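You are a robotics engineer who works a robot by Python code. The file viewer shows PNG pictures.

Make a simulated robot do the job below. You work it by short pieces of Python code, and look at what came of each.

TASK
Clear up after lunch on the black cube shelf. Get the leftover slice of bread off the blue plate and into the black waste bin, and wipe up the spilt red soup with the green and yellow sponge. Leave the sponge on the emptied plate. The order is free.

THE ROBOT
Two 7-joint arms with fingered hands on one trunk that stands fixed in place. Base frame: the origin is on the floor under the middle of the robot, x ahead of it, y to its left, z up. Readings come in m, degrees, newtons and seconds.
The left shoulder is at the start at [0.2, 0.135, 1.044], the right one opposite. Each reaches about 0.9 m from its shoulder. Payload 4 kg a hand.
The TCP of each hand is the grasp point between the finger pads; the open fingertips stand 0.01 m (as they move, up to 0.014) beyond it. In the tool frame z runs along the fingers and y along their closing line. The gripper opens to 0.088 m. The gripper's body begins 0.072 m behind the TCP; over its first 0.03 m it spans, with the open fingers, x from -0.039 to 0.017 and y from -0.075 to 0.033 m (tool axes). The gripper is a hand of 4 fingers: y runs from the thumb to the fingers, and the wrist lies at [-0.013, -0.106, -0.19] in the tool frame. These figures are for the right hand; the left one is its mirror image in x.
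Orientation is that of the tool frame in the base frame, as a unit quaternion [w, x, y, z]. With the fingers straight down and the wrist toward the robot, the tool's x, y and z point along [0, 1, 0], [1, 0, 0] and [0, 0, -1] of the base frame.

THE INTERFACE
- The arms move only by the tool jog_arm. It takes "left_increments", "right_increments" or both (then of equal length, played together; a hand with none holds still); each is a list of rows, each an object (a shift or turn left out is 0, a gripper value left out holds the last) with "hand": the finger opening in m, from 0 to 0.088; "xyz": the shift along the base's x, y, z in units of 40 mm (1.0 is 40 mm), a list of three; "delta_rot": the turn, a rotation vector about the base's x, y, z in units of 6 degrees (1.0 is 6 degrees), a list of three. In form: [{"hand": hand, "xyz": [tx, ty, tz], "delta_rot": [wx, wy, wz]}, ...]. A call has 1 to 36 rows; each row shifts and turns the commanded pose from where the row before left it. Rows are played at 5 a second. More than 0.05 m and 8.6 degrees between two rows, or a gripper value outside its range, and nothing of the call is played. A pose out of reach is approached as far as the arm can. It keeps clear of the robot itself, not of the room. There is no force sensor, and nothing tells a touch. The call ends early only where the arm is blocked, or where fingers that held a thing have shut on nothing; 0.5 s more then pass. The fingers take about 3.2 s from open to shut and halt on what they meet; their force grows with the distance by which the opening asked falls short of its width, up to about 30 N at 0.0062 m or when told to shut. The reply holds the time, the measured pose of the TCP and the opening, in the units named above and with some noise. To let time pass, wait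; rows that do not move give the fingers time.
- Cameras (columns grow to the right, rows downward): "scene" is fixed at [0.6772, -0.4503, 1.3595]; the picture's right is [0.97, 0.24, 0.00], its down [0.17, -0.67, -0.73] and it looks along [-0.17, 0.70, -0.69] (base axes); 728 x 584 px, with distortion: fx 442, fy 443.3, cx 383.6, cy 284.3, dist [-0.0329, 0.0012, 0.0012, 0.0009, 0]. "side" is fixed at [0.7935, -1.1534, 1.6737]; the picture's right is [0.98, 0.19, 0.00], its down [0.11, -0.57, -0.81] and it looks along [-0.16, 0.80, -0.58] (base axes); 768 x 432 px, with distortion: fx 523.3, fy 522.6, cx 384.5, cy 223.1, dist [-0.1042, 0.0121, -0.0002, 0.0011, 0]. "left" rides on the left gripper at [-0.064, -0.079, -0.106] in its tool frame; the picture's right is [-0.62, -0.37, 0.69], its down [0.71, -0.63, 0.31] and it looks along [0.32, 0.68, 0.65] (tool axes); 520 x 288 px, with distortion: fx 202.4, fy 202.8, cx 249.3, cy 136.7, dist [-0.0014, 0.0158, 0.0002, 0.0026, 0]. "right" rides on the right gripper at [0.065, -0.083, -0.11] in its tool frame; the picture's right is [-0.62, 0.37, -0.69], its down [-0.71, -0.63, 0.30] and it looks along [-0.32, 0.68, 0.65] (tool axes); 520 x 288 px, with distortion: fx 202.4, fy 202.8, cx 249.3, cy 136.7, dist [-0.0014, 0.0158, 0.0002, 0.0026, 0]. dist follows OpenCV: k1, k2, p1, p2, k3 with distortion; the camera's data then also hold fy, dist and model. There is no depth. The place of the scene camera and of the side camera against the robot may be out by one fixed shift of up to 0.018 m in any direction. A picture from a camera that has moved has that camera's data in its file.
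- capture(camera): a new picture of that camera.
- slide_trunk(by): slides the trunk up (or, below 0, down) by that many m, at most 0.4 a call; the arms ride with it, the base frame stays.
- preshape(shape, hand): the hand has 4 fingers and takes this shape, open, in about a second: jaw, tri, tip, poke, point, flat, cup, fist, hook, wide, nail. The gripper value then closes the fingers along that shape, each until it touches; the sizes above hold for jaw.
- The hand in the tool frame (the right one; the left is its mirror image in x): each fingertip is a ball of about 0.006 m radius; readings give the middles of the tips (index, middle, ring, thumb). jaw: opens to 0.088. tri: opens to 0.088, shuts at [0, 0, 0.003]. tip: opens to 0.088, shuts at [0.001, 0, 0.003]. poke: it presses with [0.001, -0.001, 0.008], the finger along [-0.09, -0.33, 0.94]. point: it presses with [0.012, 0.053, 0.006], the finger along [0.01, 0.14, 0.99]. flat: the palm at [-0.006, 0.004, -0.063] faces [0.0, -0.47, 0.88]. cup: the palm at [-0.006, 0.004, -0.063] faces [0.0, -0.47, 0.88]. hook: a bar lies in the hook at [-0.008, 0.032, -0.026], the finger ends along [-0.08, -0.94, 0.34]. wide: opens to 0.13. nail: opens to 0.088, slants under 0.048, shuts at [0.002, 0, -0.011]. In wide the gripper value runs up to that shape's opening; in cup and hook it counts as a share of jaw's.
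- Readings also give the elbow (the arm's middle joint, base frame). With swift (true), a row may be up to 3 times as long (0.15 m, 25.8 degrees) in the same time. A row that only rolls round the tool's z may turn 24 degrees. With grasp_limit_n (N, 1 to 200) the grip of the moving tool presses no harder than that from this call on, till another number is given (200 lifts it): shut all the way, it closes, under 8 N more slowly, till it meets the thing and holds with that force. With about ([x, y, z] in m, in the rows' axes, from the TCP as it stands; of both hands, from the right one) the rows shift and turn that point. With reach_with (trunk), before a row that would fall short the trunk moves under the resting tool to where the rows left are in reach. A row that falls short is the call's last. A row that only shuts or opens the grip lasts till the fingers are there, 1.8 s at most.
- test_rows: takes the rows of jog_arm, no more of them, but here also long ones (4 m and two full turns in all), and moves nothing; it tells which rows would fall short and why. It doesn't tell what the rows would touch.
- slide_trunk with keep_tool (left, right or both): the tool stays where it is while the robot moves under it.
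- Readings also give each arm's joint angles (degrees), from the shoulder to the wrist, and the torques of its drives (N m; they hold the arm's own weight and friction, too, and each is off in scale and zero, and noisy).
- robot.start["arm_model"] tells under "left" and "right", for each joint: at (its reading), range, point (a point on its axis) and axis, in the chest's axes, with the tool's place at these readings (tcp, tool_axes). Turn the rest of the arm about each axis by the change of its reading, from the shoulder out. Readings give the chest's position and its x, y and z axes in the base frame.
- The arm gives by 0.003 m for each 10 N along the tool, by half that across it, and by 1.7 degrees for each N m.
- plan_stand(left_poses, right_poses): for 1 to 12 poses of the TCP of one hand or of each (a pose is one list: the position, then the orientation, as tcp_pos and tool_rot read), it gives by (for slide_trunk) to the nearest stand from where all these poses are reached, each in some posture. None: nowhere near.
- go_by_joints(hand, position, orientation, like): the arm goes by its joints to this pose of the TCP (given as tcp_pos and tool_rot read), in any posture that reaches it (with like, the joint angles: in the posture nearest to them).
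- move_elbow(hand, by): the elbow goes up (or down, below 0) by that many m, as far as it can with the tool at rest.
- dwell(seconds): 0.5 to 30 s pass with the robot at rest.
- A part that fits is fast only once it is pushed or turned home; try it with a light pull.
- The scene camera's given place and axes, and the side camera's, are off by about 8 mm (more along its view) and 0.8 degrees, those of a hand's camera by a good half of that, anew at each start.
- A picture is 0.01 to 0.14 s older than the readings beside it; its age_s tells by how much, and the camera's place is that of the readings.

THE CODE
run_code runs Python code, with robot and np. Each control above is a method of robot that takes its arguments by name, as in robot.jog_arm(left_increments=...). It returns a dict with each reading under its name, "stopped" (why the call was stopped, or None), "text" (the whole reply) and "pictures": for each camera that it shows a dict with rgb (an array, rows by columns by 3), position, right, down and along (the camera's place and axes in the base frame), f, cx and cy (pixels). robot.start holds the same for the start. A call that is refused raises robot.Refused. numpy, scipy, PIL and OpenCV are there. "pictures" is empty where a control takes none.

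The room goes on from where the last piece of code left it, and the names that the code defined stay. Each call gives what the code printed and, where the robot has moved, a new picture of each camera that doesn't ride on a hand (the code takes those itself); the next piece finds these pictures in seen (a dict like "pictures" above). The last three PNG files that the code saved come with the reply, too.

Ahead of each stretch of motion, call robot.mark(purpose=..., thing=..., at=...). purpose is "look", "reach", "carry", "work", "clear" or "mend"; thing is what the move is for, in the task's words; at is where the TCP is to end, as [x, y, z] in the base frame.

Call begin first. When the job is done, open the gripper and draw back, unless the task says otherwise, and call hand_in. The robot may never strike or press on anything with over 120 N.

Request:
begin()

```text
The code runs in /workdir/runs/start0.
t: 0.0
left_tcp_pos: [0.3613, 0.5281, 1.018]
left_tool_rot: [-0.001, 0.708, 0.706, -0.001]
left_width: 0.0879
left_shape: jaw
left_fingertips: [[-0.005, 0.0494, 0.0013], [0.0088, 0.0508, 0.0027], [0.0228, 0.0496, -0.0001], [-0.0002, -0.0487, 0.0013]]
left_joint angles: [75.7, 16.3, -7.8, 112.4, 48.1, 57.4, -112.3]
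left_joint torques: [-0.3, -12.72, -0.34, -4.98, 0.33, 0.39, 0.05]
left_elbow: [0.229, 0.2679, 1.3818]
right_tcp_pos: [0.5152, 0.0319, 1.0237]
right_tool_rot: [-0.001, 0.706, 0.708, 0.0]
right_width: 0.0878
right_shape: jaw
right_fingertips: [[0.0048, 0.0487, 0.0019], [-0.0089, 0.0501, 0.0035], [-0.0229, 0.0497, 0.0002], [-0.0003, -0.0499, 0.0004]]
right_joint angles: [-29.8, -6.0, 6.3, 139.0, -53.6, 25.3, 81.3]
right_joint torques: [-0.18, -5.51, 0.47, -5.08, -0.16, -0.1, 0.01]
right_elbow: [0.1966, -0.1331, 1.4067]
trunk travel left (down, up): [-0.499, 0.271]
chest position: [0.2007, 0.0012, 1.0435]
chest axes: [[1.0, 0.0004, -0.001], [-0.0004, 1.0, -0.0004], [0.001, 0.0004, 1.0]]
at 0 s; pictures: scene, side
```

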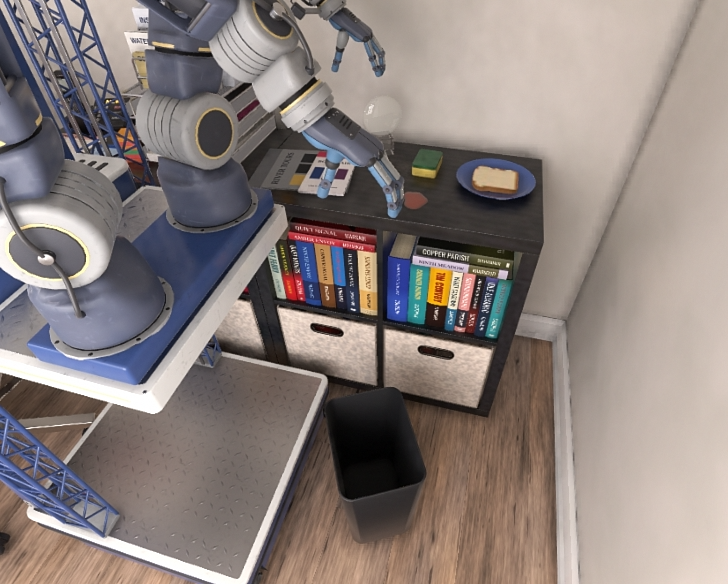

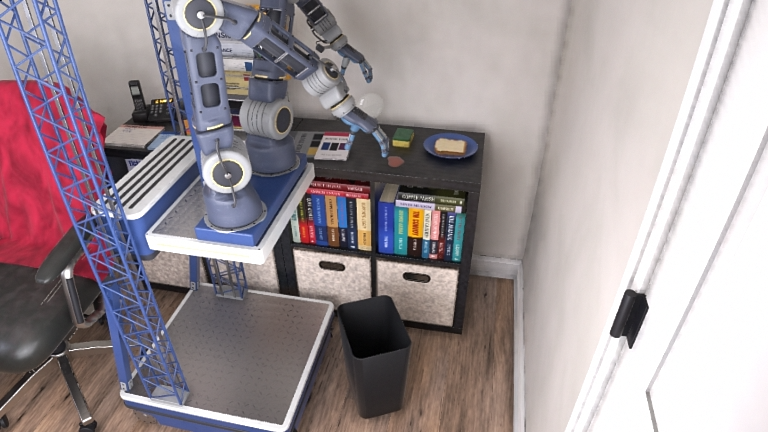

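```python
import numpy as np, cv2
from PIL import Image
print(robot.start.keys())
print(robot.start['arm_model'])
P0={}
for c in ['scene','side','left','right']:
    r=robot.capture(camera=c)
    P0[c]=r['pictures'][c]
    print(c,{k:v for k,v in P0[c].items() if k!='rgb'})
def crop(p,box,s,name):
    im=Image.fromarray(p['rgb']).crop(box)
    im=im.resize((im.width*s,im.height*s),Image.BICUBIC); im.save(name)
crop(P0['scene'],(330,80,570,260),5,'a.png')
crop(P0['side'],(330,80,510,200),6,'b.png')
im=np.vstack([P0['left']['rgb'],P0['right']['rgb']])
Image.fromarray(im).resize((1040,1152),Image.BICUBIC).save('c.png')
```

```text
dict_keys(['stopped', 'text', 't', 'left_tcp_pos', 'left_tool_rot', 'left_width', 'left_shape', 'left_fingertips', 'left_joint angles', 'left_joint torques', 'left_elbow', 'right_tcp_pos', 'right_tool_rot', 'right_width', 'right_shape', 'right_fingertips', 'right_joint angles', 'right_joint torques', 'right_elbow', 'trunk travel left (down, up)', 'chest position', 'chest axes', 'pictures', 'arm_model'])
{'left': {'at': [75.75, 16.28, -7.81, 112.37, 48.13, 57.44, -112.27], 'range': [[-124.0, 124.0], [-84.0, 118.0], [-147.0, 147.0], [2.0, 147.0], [-164.0, 164.0], [-115.0, 115.0], [-172.0, 172.0]], 'point': [[-0.0009, 0.1346, -0.1495], [-0.001, 0.1346, 0.0005], [0.0063, 0.1639, 0.1043], [0.0273, 0.2677, 0.3363], [0.0382, 0.3702, 0.3017], [0.0532, 0.5398, 0.1666], [0.0954, 0.5398, 0.1107]], 'axis': [[-0.001, -0.0004, 1.0], [-0.9692, 0.2462, -0.0008], [-0.0681, -0.2712, -0.9601], [-0.9924, 0.1175, 0.0372], [-0.0691, -0.7802, 0.6216], [-0.7384, -0.3791, -0.5578], [-0.6026, -0.0006, 0.7981]], 'slides': [False, False, False, False, False, False, False], 'tcp': [0.1593, 0.5273, -0.0231], 'tool_axes': [[-0.0005, 1.0, 0.0004], [1.0, 0.0005, 0.001], [0.001,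 0.0004, -1.0]]}, 'right': {'at': [-29.83, -5.96, 6.27, 139.0, -53.63, 25.32, 81.31], 'range': [[-124.0, 124.0], [-84.0, 118.0], [-147.0, 147.0], [2.0, 147.0], [-164.0, 164.0], [-115.0, 115.0], [-172.0, 172.0]], 'point': [[-0.0009, -0.1354, -0.1496], [-0.001, -0.1354, 0.0004], [-0.0109, -0.141, 0.1079], [-0.0041, -0.1325, 0.3627], [0.0771, -0.074, 0.32], [0.2065, 0.0181, 0.1717], [0.2487, 0.0182, 0.1158]], 'axis': [[0.001, 0.0004, -1.0], [-0.4974, 0.8675, -0.0001], [-0.091, -0.052, 0.9945], [-0.5885, 0.8084, -0.0116], [0.5957, 0.4239, -0.6822], [-0.7891, 0.1506, -0.5955], [0.6025, 0.0012, -0.7981]], 'slides': [False, False, False, False, False, False, False], 'tcp': [0.3126, 0.031, -0.018], 'tool_axes': [[-0.0012, 1.0, 0.0006], [1.0, 0.0012, 0.0008], [0.0008, 0.0006, -1.0]]}}
scene {'position': array([ 0.6772, -0.4503,  1.3595]), 'right': array([0.9705, 0.2409, 0.    ]), 'down': array([ 0.1656, -0.6673, -0.7261]), 'along': array([-0.1749,  0.7047, -0.6876]), 'f': 442.0, 'cx': 383.6, 'cy': 284.3, 'fy': 443.3, 'dist': array([-0.0329,  0.0012,  0.0012,  0.0009,  0.    ]), 'model': 'radial', 'age_s': 0.108}
side {'position': array([ 0.7935, -1.1534,  1.6737]), 'right': array([0.9815, 0.1915, 0.    ]), 'down': array([ 0.1118, -0.5732, -0.8118]), 'along': array([-0.1555,  0.7967, -0.584 ]), 'f': 523.3, 'cx': 384.5, 'cy': 223.1, 'fy': 522.6, 'dist': array([-0.1042,  0.0121, -0.0002,  0.0011,  0.    ]), 'model': 'radial', 'age_s': 0.081}
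left {'position': array([0.281 , 0.4655, 1.1253]), 'right': array([-0.3681, -0.6206, -0.6923]), 'down': array([-0.6319,  0.7133, -0.3034]), 'along': array([ 0.6821,  0.3257, -0.6547]), 'f': 202.4, 'cx': 249.3, 'cy': 136.7, 'fy': 202.8, 'dist': array([-0.0014,  0.0158,  0.0002,  0.0026,  0.    ]), 'model': 'radial', 'age_s': 0.019}
right {'position': array([0.4322, 0.0975, 1.1342]), 'right': array([ 0.3713, -0.6191,  0.6919]), 'down': array([-0.6293, -0.7158, -0.3029]), 'along': array([ 0.6828, -0.3229, -0.6554]), 'f': 202.4, 'cx': 249.3, 'cy': 136.7, 'fy': 202.8, 'dist': array([-0.0014,  0.0158,  0.0002,  0.0026,  0.    ]), 'model': 'radial', 'age_s': 0.027}
at 0 s; pictures: a.png, b.png, c.png
```

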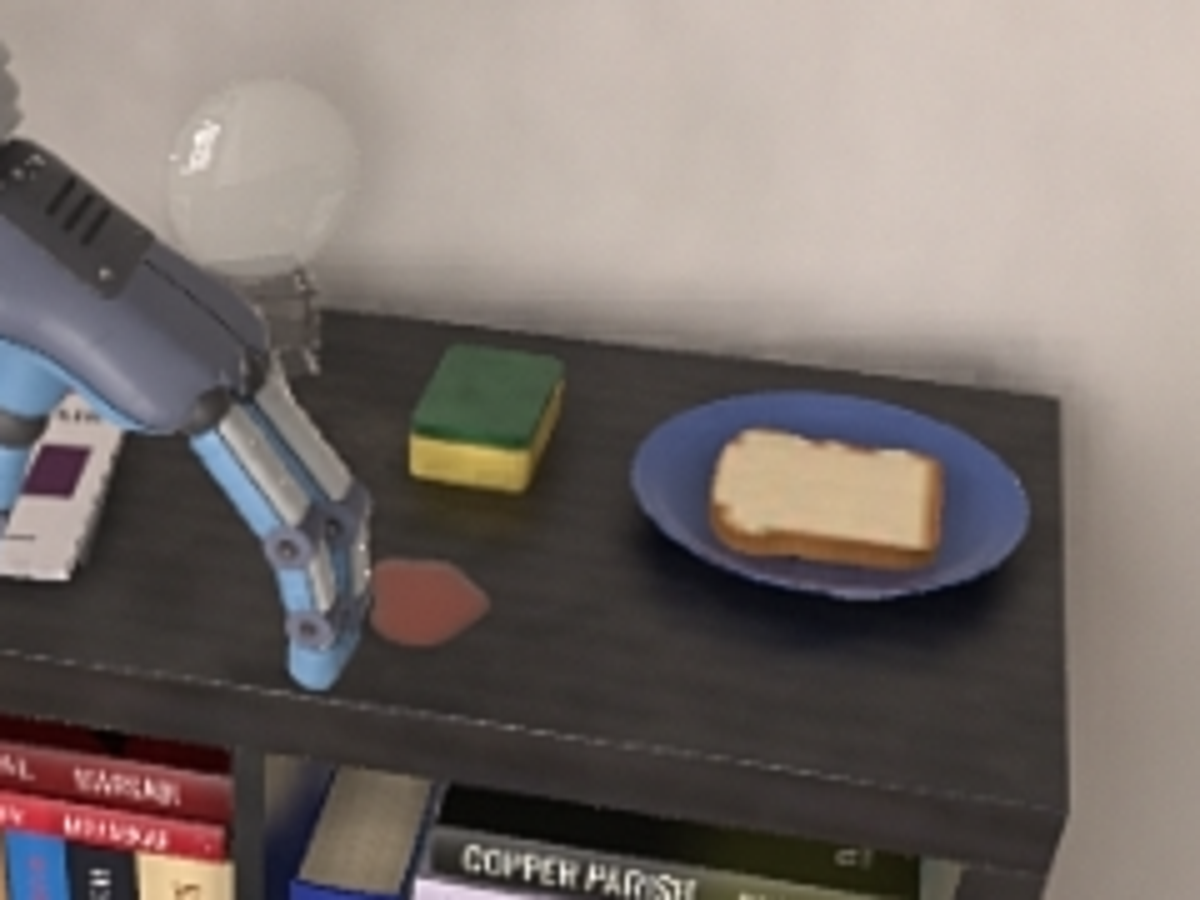

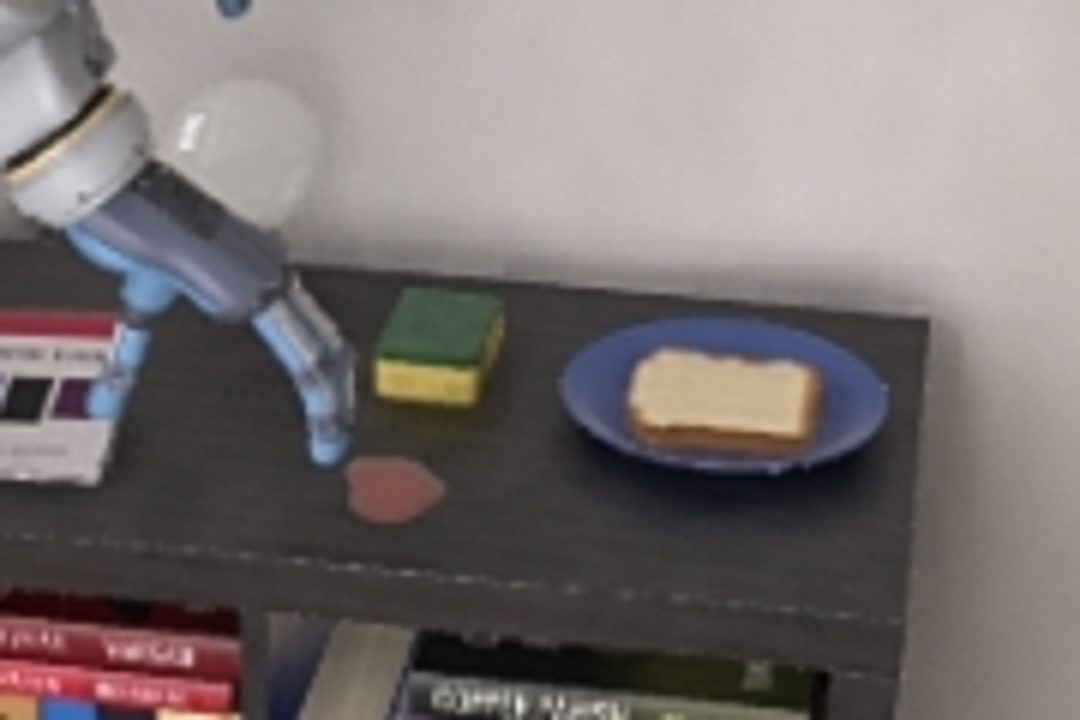

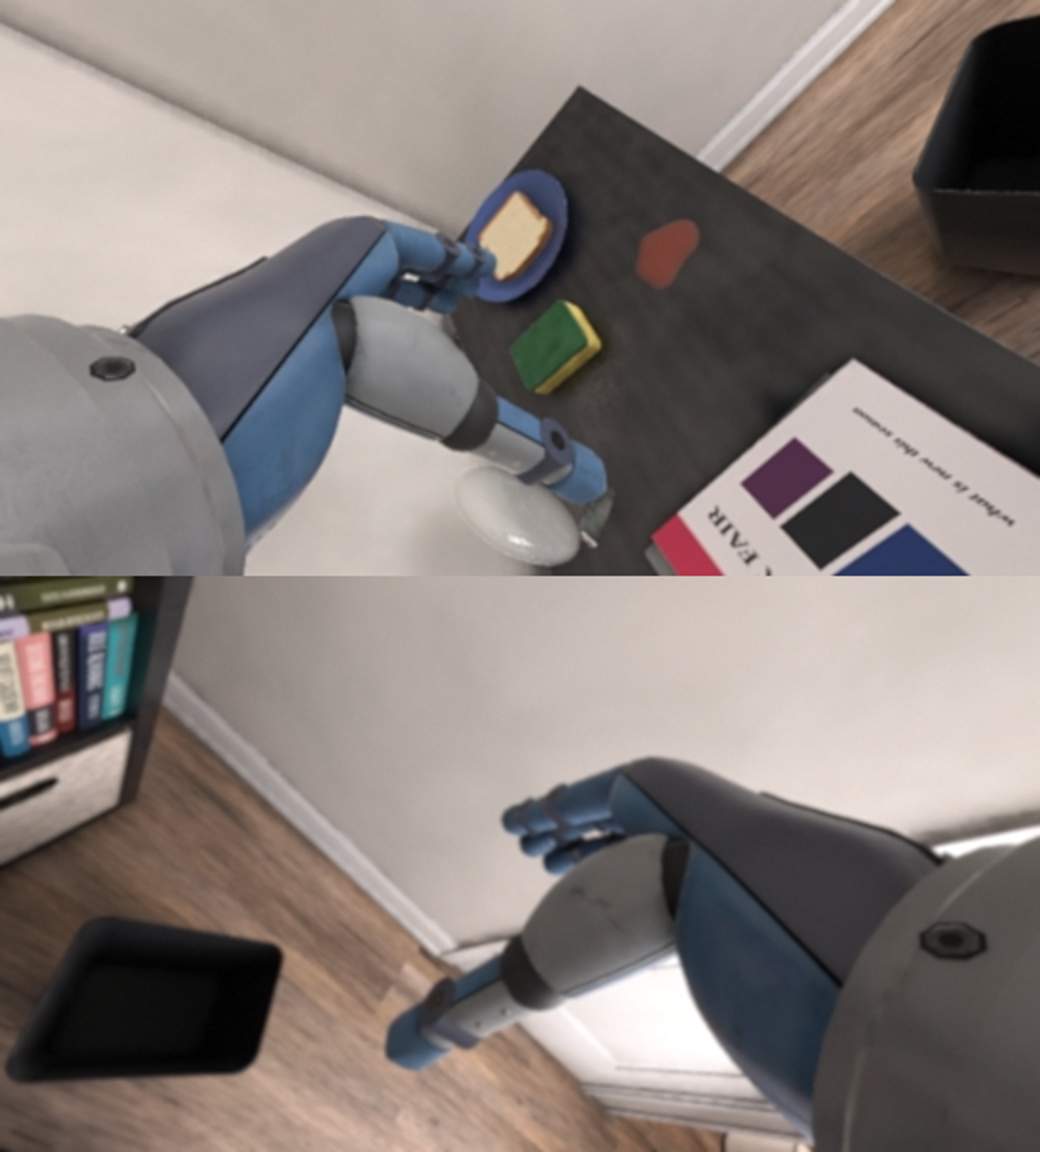

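```python
def K(p): return np.array([[p['f'],0,p['cx']],[0,p['fy'],p['cy']],[0,0,1.]])
def Rm(p): return np.array([p['right'],p['down'],p['along']])
def ray(p,u,v):
    xy=cv2.undistortPointsIter(np.array([[[u,v]]],float),K(p),np.array(p['dist']),None,None,(3,100,1e-9))[0,0]
    d=Rm(p).T@np.array([xy[0],xy[1],1]); return np.array(p['position']),d/np.linalg.norm(d)
def proj(p,X):
    X=np.atleast_2d(np.array(X,float)); Xc=(X-p['position'])@Rm(p).T
    return cv2.projectPoints(Xc,np.zeros(3),np.zeros(3),K(p),np.array(p['dist']))[0][:,0]
def onz(p,u,v,z):
    o,d=ray(p,u,v); return o+d*(z-o[2])/d[2]
def tri(obs):
    A=np.zeros((3,3));b=np.zeros(3)
    for p,u,v in obs:
        o,d=ray(p,u,v); M=np.eye(3)-np.outer(d,d);A+=M;b+=M@o
    X=np.linalg.solve(A,b)
    return X,[np.round(proj(p,X)[0]-[u,v],1) for p,u,v in obs]
from PIL import ImageDraw
def gcrop(p,box,s,name,pts=None,step=10,gamma=1.0):
    rgb=p['rgb']
    if gamma!=1: rgb=(255*(rgb/255.)**gamma).astype(np.uint8)
    im=Image.fromarray(rgb).crop(box)
    im=im.resize((im.width*s,im.height*s),Image.BICUBIC)
    d=ImageDraw.Draw(im)
    for u in range((box[0]//step+1)*step,box[2],step):
        x=(u-box[0]+.5)*s; d.line([x,0,x,8],fill='yellow'); d.text((x-8,10),str(u),fill='yellow')
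        for v in range((box[1]//step+1)*step,box[3],step):
            y=(v-box[1]+.5)*s; d.point([x,y],fill='cyan'); d.ellipse([x-1,y-1,x+1,y+1],fill='cyan')
    for v in range((box[1]//step+1)*step,box[3],step):
        y=(v-box[1]+.5)*s; d.line([0,y,8,y],fill='yellow'); d.text((10,y-5),str(v),fill='yellow')
    if pts is not None:
        for u,v in proj(p,pts):
            x=(u-box[0]+.5)*s;y=(v-box[1]+.5)*s; d.ellipse([x-2,y-2,x+2,y+2],fill='red')
    im.save(name)
np.set_printoptions(precision=4,suppress=True)
gcrop(P0['scene'],(395,135,555,255),8,'a.png')
gcrop(P0['side'],(375,115,495,195),10,'b.png')
gcrop(P0['left'],(215,30,375,210),7,'c.png')
```

```text
at 0 s; pictures: a.png, b.png, c.png
```

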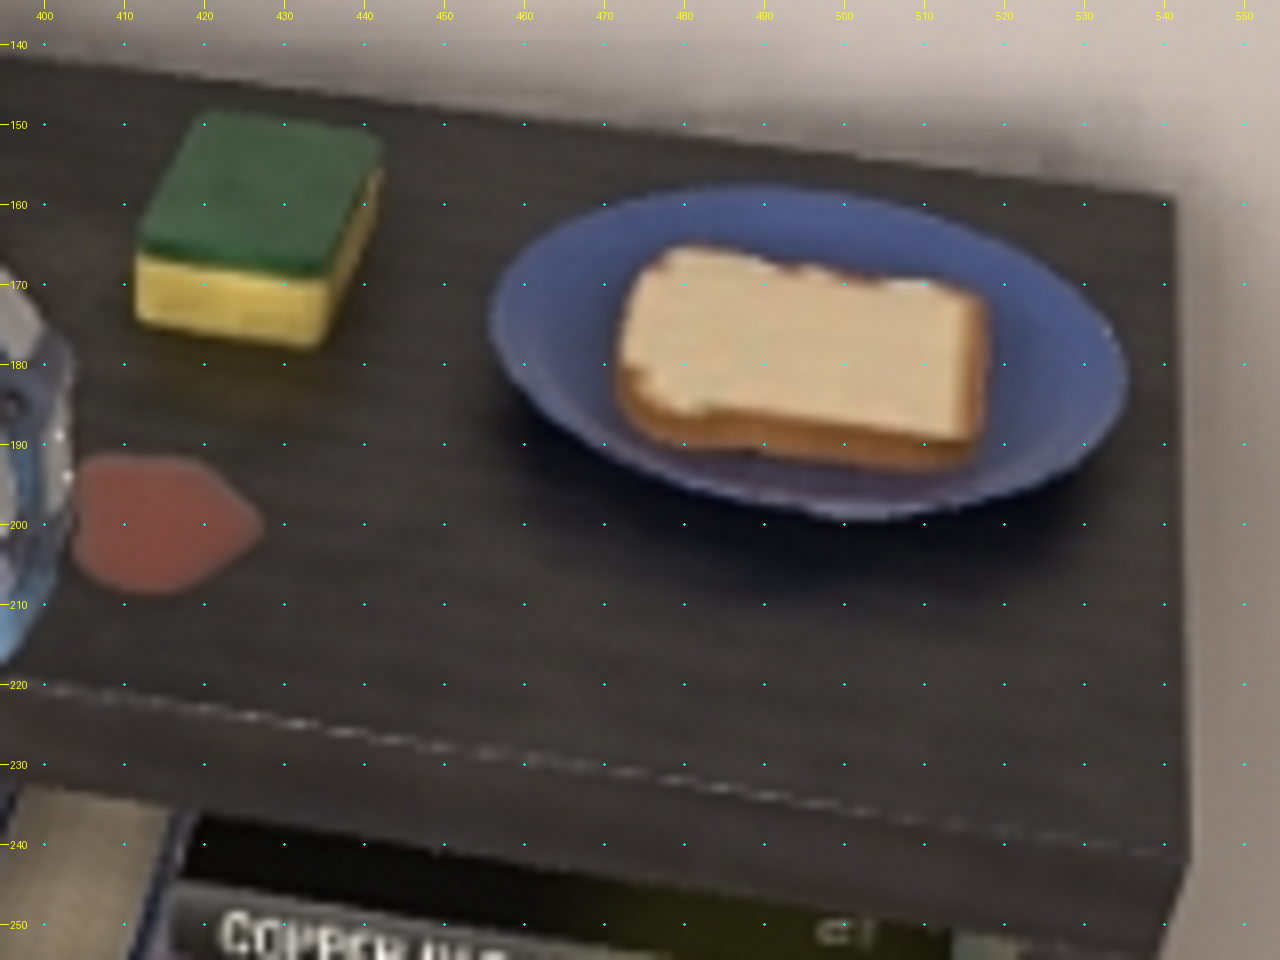

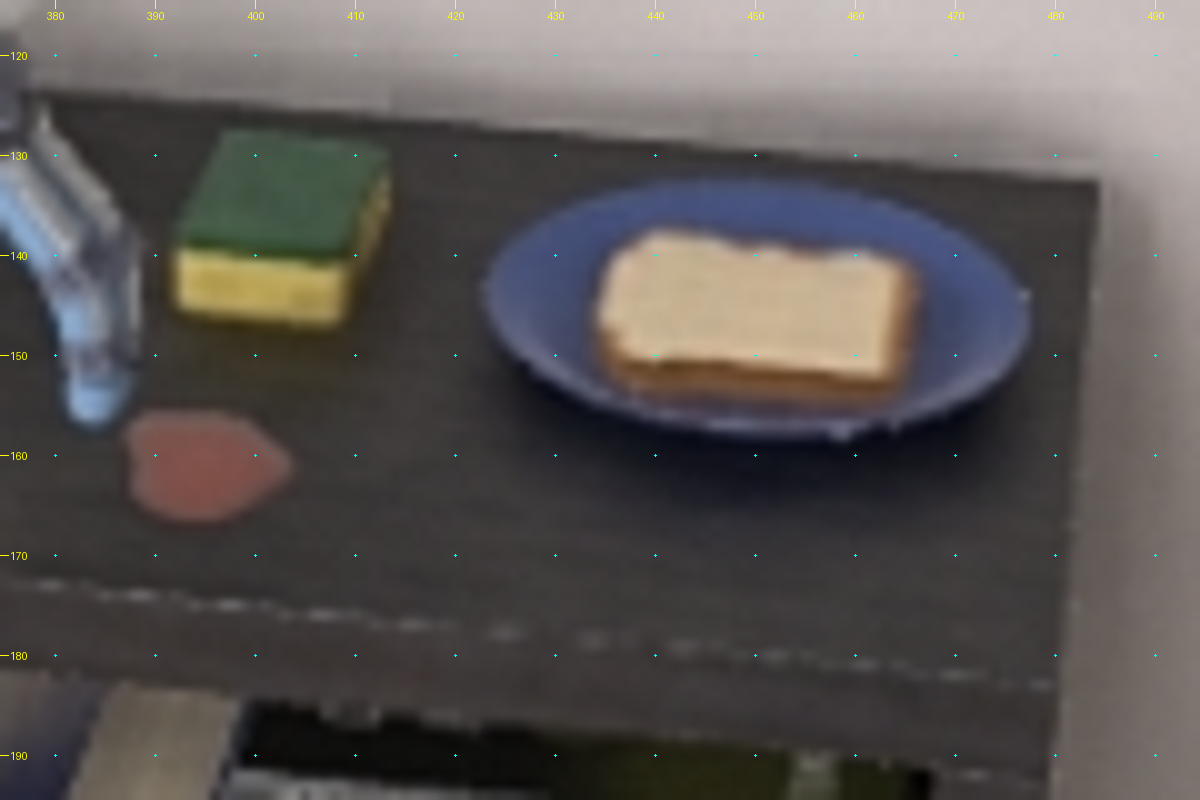

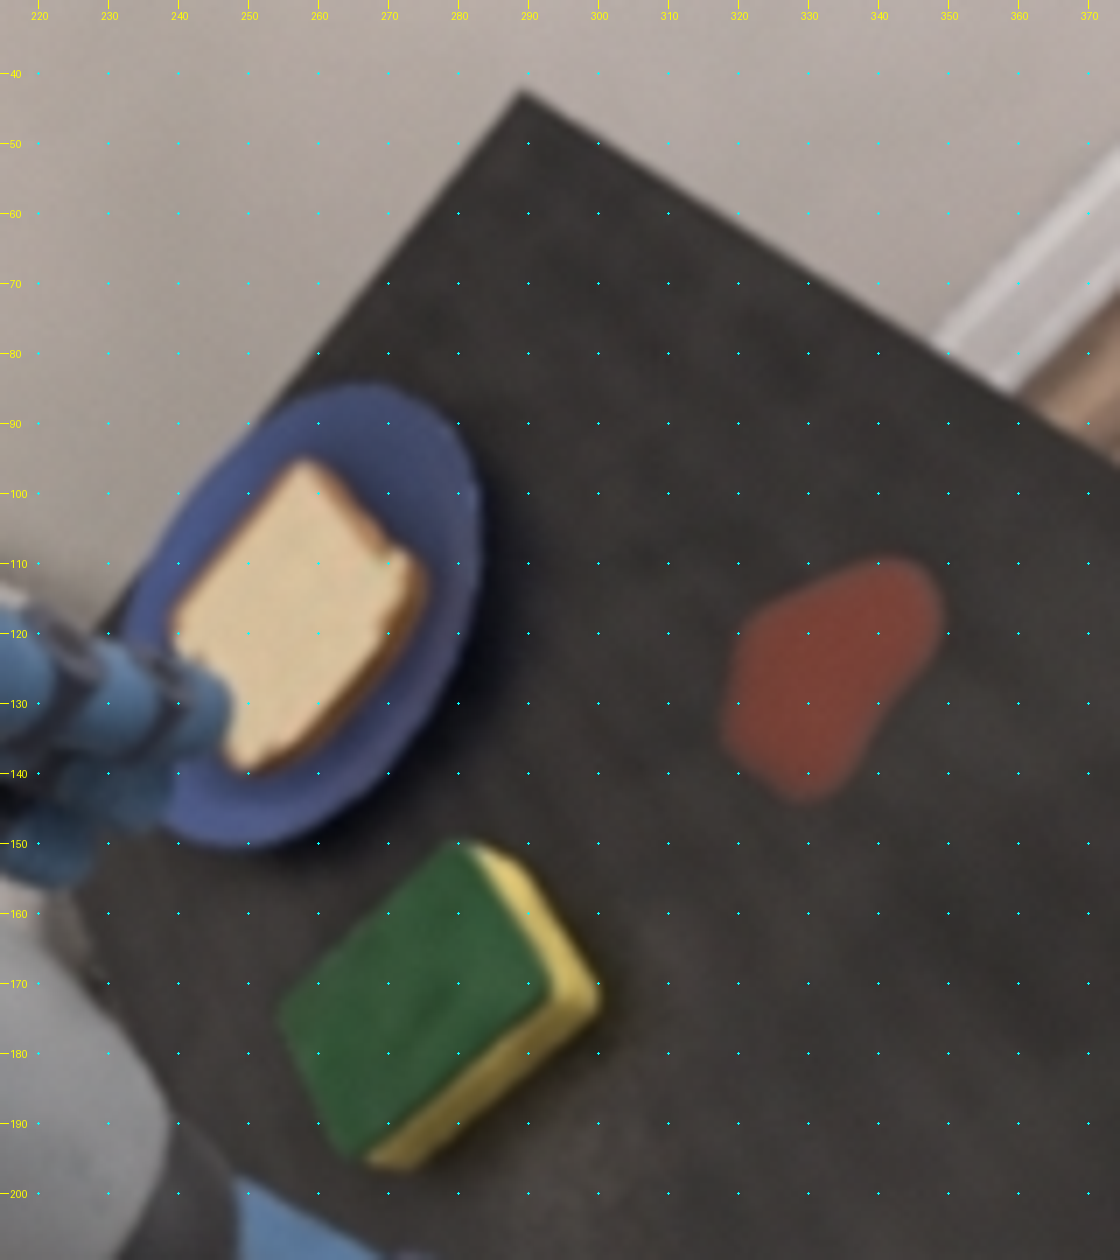

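```python
S,D,L,Rr=P0['scene'],P0['side'],P0['left'],P0['right']
pts={
'shelfFR':[(S,543.3,241.5),(D,480.3,183.2),(L,289,42.3)],
'shelfBR':[(S,541.5,159),(D,484.5,132.7)],
'spFR':[(S,436,167.5),(D,409.5,139),(L,280,149)],
'spFL':[(S,411,164),(D,391.7,137.5),(L,292.5,171)],
'spBR':[(S,443,151),(D,413.8,129),(L,253.5,174)],
'spBL':[(S,419.5,148),(D,396.7,127.3),(L,264,196.5)],
'spFLb':[(S,411.3,175),(D,392,145.5),(L,300.8,172.5)],
'brFR':[(S,516.5,189.7),(D,464,152.5),(L,258,94.5)],
'brBR':[(S,517.5,171),(D,465.8,140.5),(L,238.5,118)],
'spill_tip':[(S,427.5,200),(D,403.7,161),(L,321,118.5)],
}
for k,o in pts.items():
    print(k,*tri(o)); 
    if len(o)==3: print('    S+L',*tri([o[0],o[2]]), 'S+D',tri(o[:2])[0])
from scipy.spatial.transform import Rotation as Rot
def q2R(q): return Rot.from_quat([q[1],q[2],q[3],q[0]]).as_matrix()
def R2q(R):
    q=Rot.from_matrix(R).as_quat(); return [q[3],q[0],q[1],q[2]]
def tips(r,h): return np.array(r[h+'_tcp_pos'])+np.array(r[h+'_fingertips'])@q2R(r[h+'_tool_rot']).T
T=np.vstack([tips(robot.start,'left'),tips(robot.start,'right')])
gcrop(S,(295,30,435,230),6,'a.png',T)
gcrop(D,(315,40,415,170),9,'b.png',T)
gcrop(L,(180,90,340,280),6,'c.png',T[:4])
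```

```text
shelfFR [0.8259 0.3934 0.7469] [array([-5. ,  1.2]), array([0.9, 1.5]), array([-3.5, -1.3])]
    S+L [0.8308 0.3931 0.742 ] [array([-3.4,  3.2]), array([-3.3, -0.9])] S+D [0.823 0.334 0.791]
shelfBR [0.8203 0.657  0.816 ] [array([-0.1,  0.4]), array([ 0. , -0.2])]
spFR [0.5492 0.5919 0.7878] [array([-3.8,  0.9]), array([0.3, 1.4]), array([-5. , -1.7])]
    S+L [0.5517 0.5932 0.7823] [array([-2.9,  2.7]), array([-4.4, -1.4])] S+D [0.5762 0.4112 0.8875]
spFL [0.4835 0.5932 0.7898] [array([-3.3,  0.5]), array([0.9, 0.8]), array([-3.4, -1.3])]
    S+L [0.4863 0.5952 0.7855] [array([-2.2,  1.8]), array([-3.5, -1.3])] S+D [0.4966 0.5346 0.8232]
spBR [0.5535 0.6813 0.7888] [array([-3.9,  1.7]), array([0.7, 1.1]), array([-4.7, -1.6])]
    S+L [0.5566 0.6841 0.7836] [array([-2.8,  3.1]), array([-4.4, -1.4])] S+D [0.5911 0.3907 0.9362]
spBL [0.4879 0.6794 0.7919] [array([-3.9,  1.3]), array([1. , 0.8]), array([-4.3, -1.6])]
    S+L [0.4911 0.6829 0.7867] [array([-2.6,  2.6]), array([-4.4, -1.6])] S+D [0.5477 0.3346 0.9644]
spFLb [0.4857 0.5913 0.7584] [array([-3.4,  0.6]), array([1. , 0.6]), array([-3. , -1.2])]
    S+L [0.4886 0.5933 0.7546] [array([-2.2,  1.7]), array([-3.4, -1.3])] S+D [0.4925 0.5675 0.7739]
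brFR [0.7573 0.5587 0.7699] [array([-4.8,  1.8]), array([0.8, 1.5]), array([-4.2, -1.5])]
    S+L [0.7621 0.5598 0.7643] [array([-3.2,  3.7]), array([-3.8, -1.1])] S+D [0.7573 0.4543 0.8337]
brBR [0.7575 0.6513 0.7718] [array([-4.4,  1.8]), array([0.8, 1.7]), array([-4.3, -1.4])]
    S+L [0.7626 0.6536 0.7654] [array([-2.9,  3.8]), array([-3.7, -1.1])] S+D [0.7571 0.5282 0.8415]
spill_tip [0.5475 0.4866 0.7548] [array([-3.8,  0.7]), array([1. , 0.6]), array([-3.3, -1.1])]
    S+L [0.5506 0.4874 0.7514] [array([-2.6,  1.9]), array([-3.7, -1.1])] S+D [0.5574 0.4365 0.7876]
at 0 s; pictures: a.png, b.png, c.png
```

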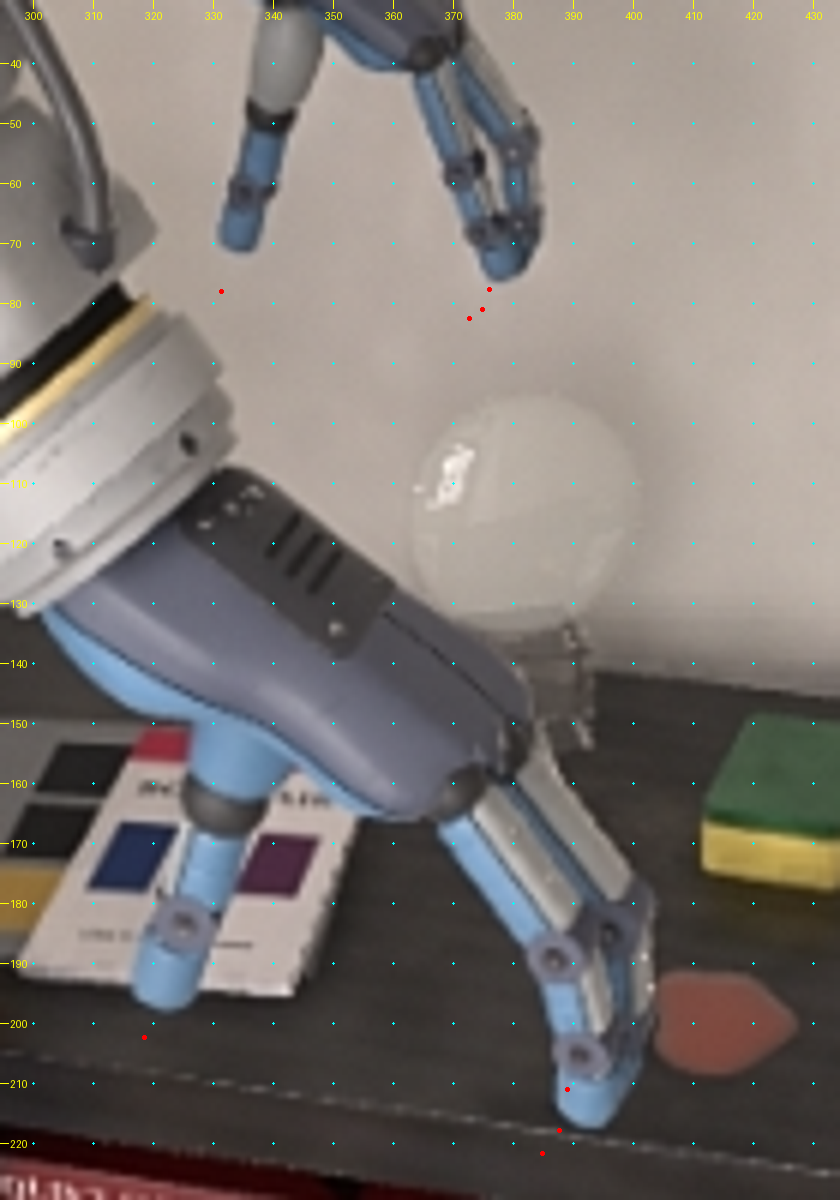

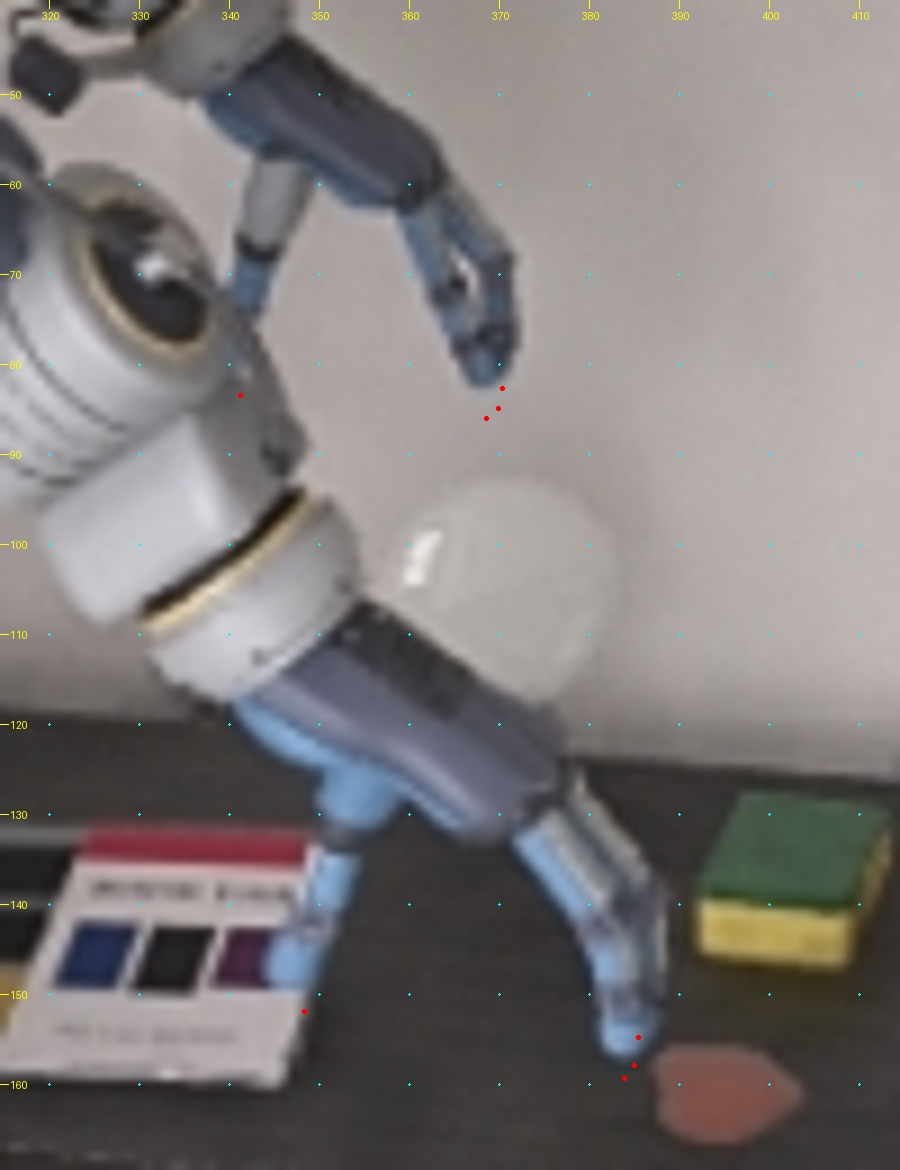

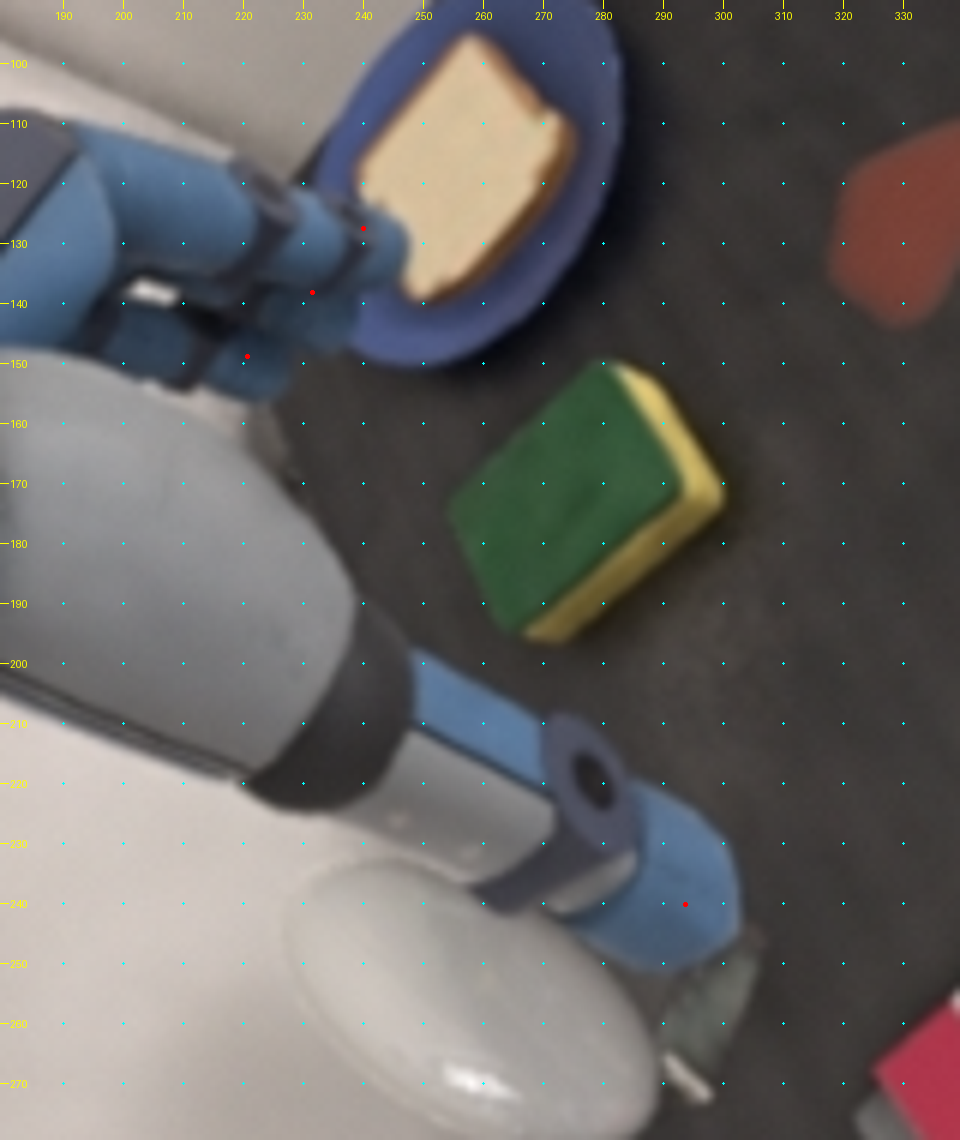

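```python
gcrop(S,(310,370,510,555),6,'a.png',gamma=0.6)
gcrop(D,(325,280,485,425),7,'b.png',gamma=0.6)
gcrop(Rr,(0,60,160,270),6,'c.png',gamma=0.6)
```

```text
at 0 s; pictures: a.png, b.png, c.png
```

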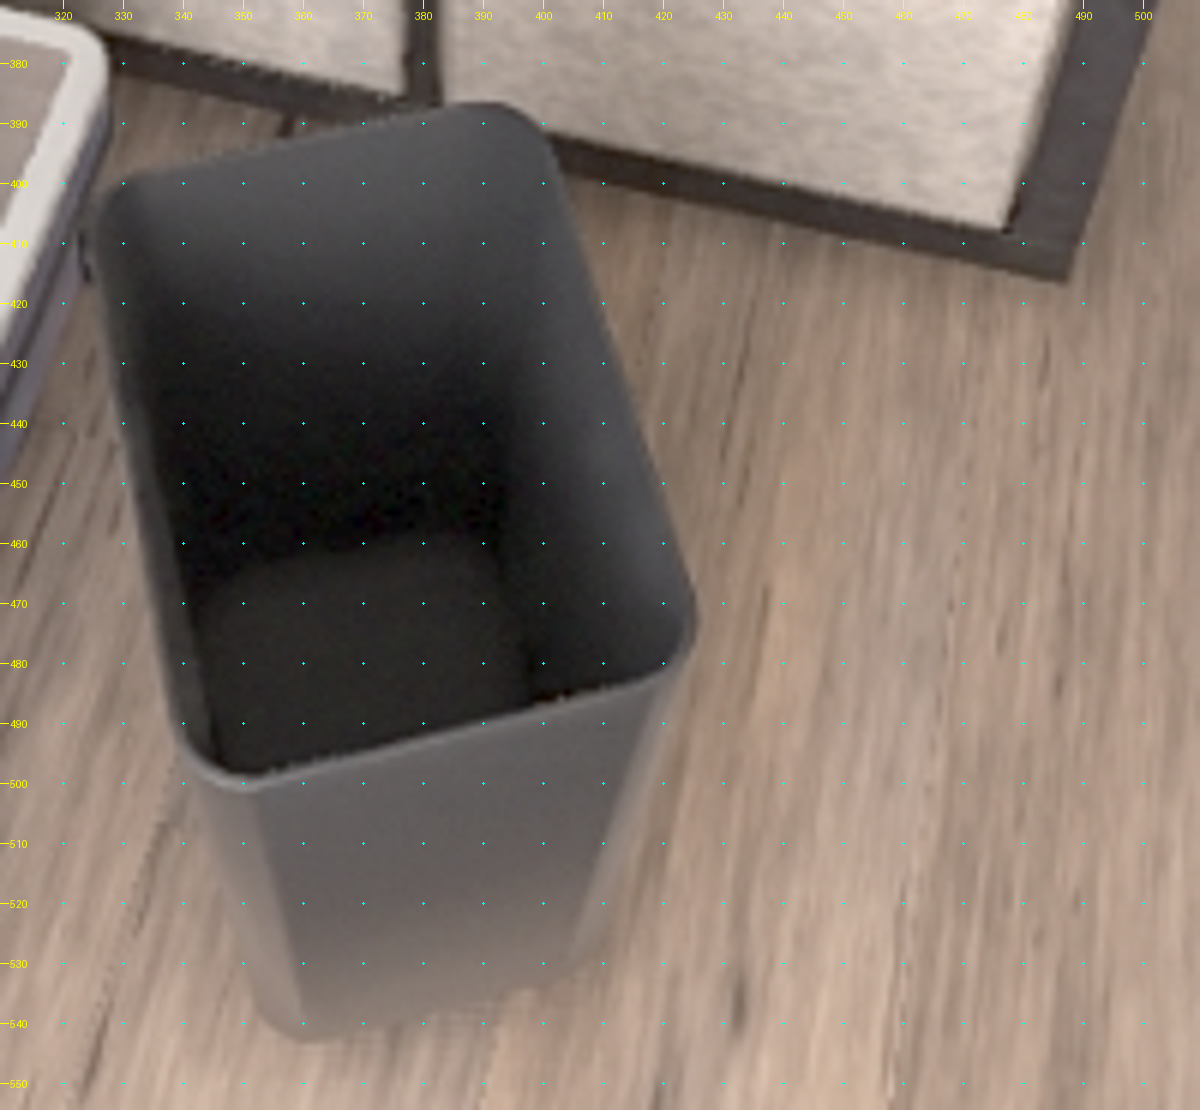

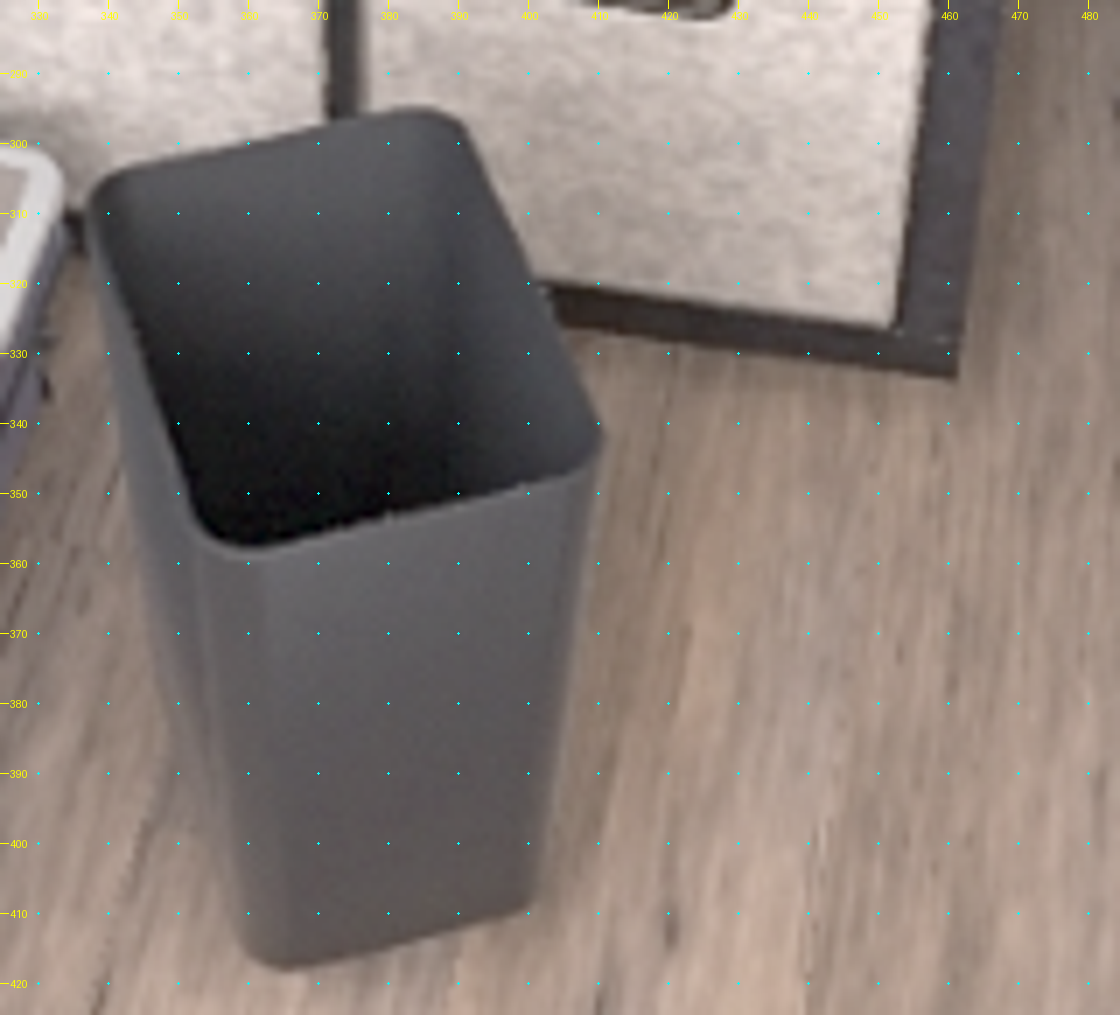

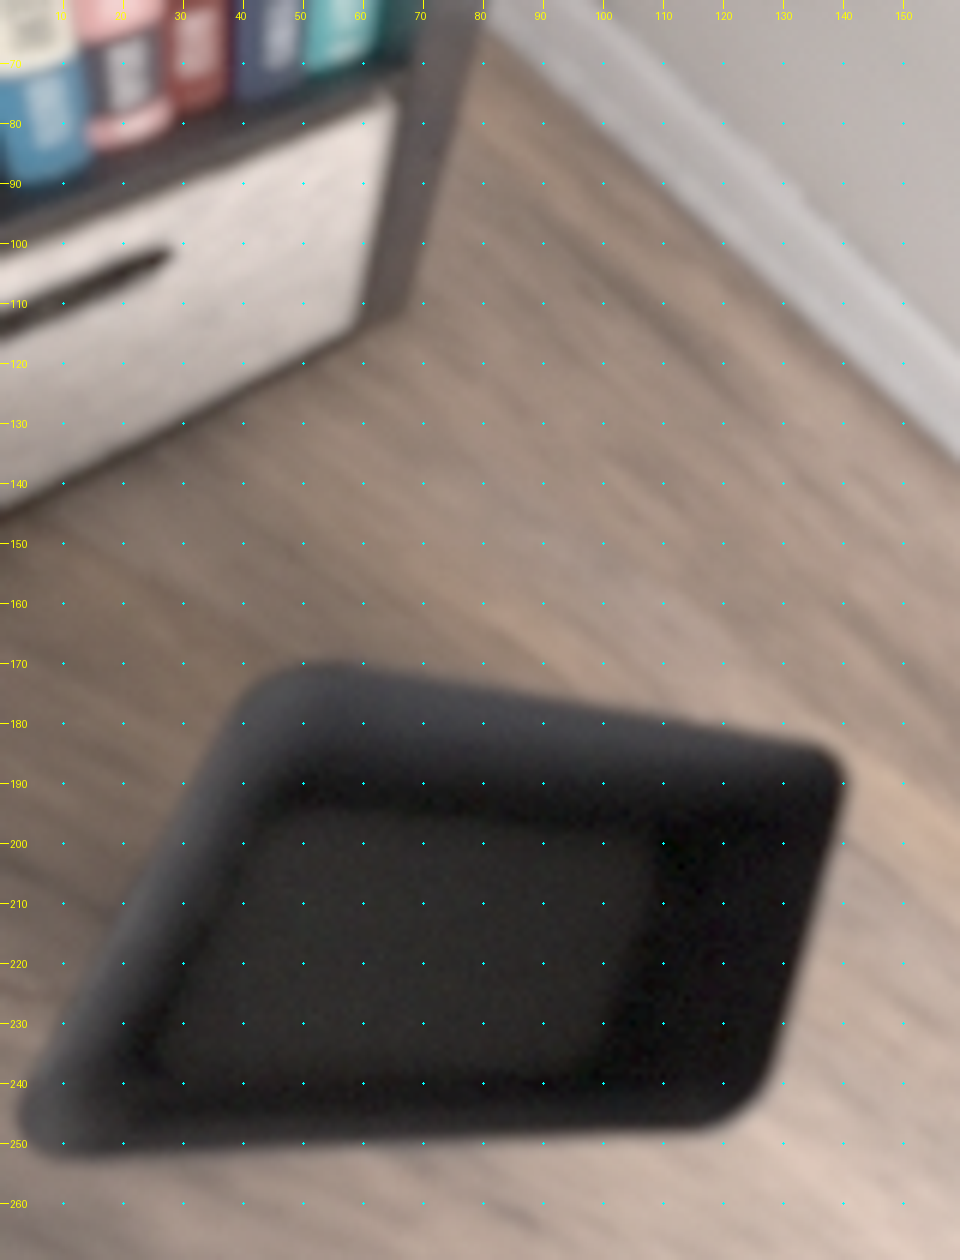

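```python
gcrop(S,(250,135,370,215),10,'a.png')
gcrop(D,(290,120,370,175),13,'b.png')
gcrop(L,(310,0,520,288),5,'c.png',gamma=0.7)
```

```text
at 0 s; pictures: a.png, b.png, c.png
```

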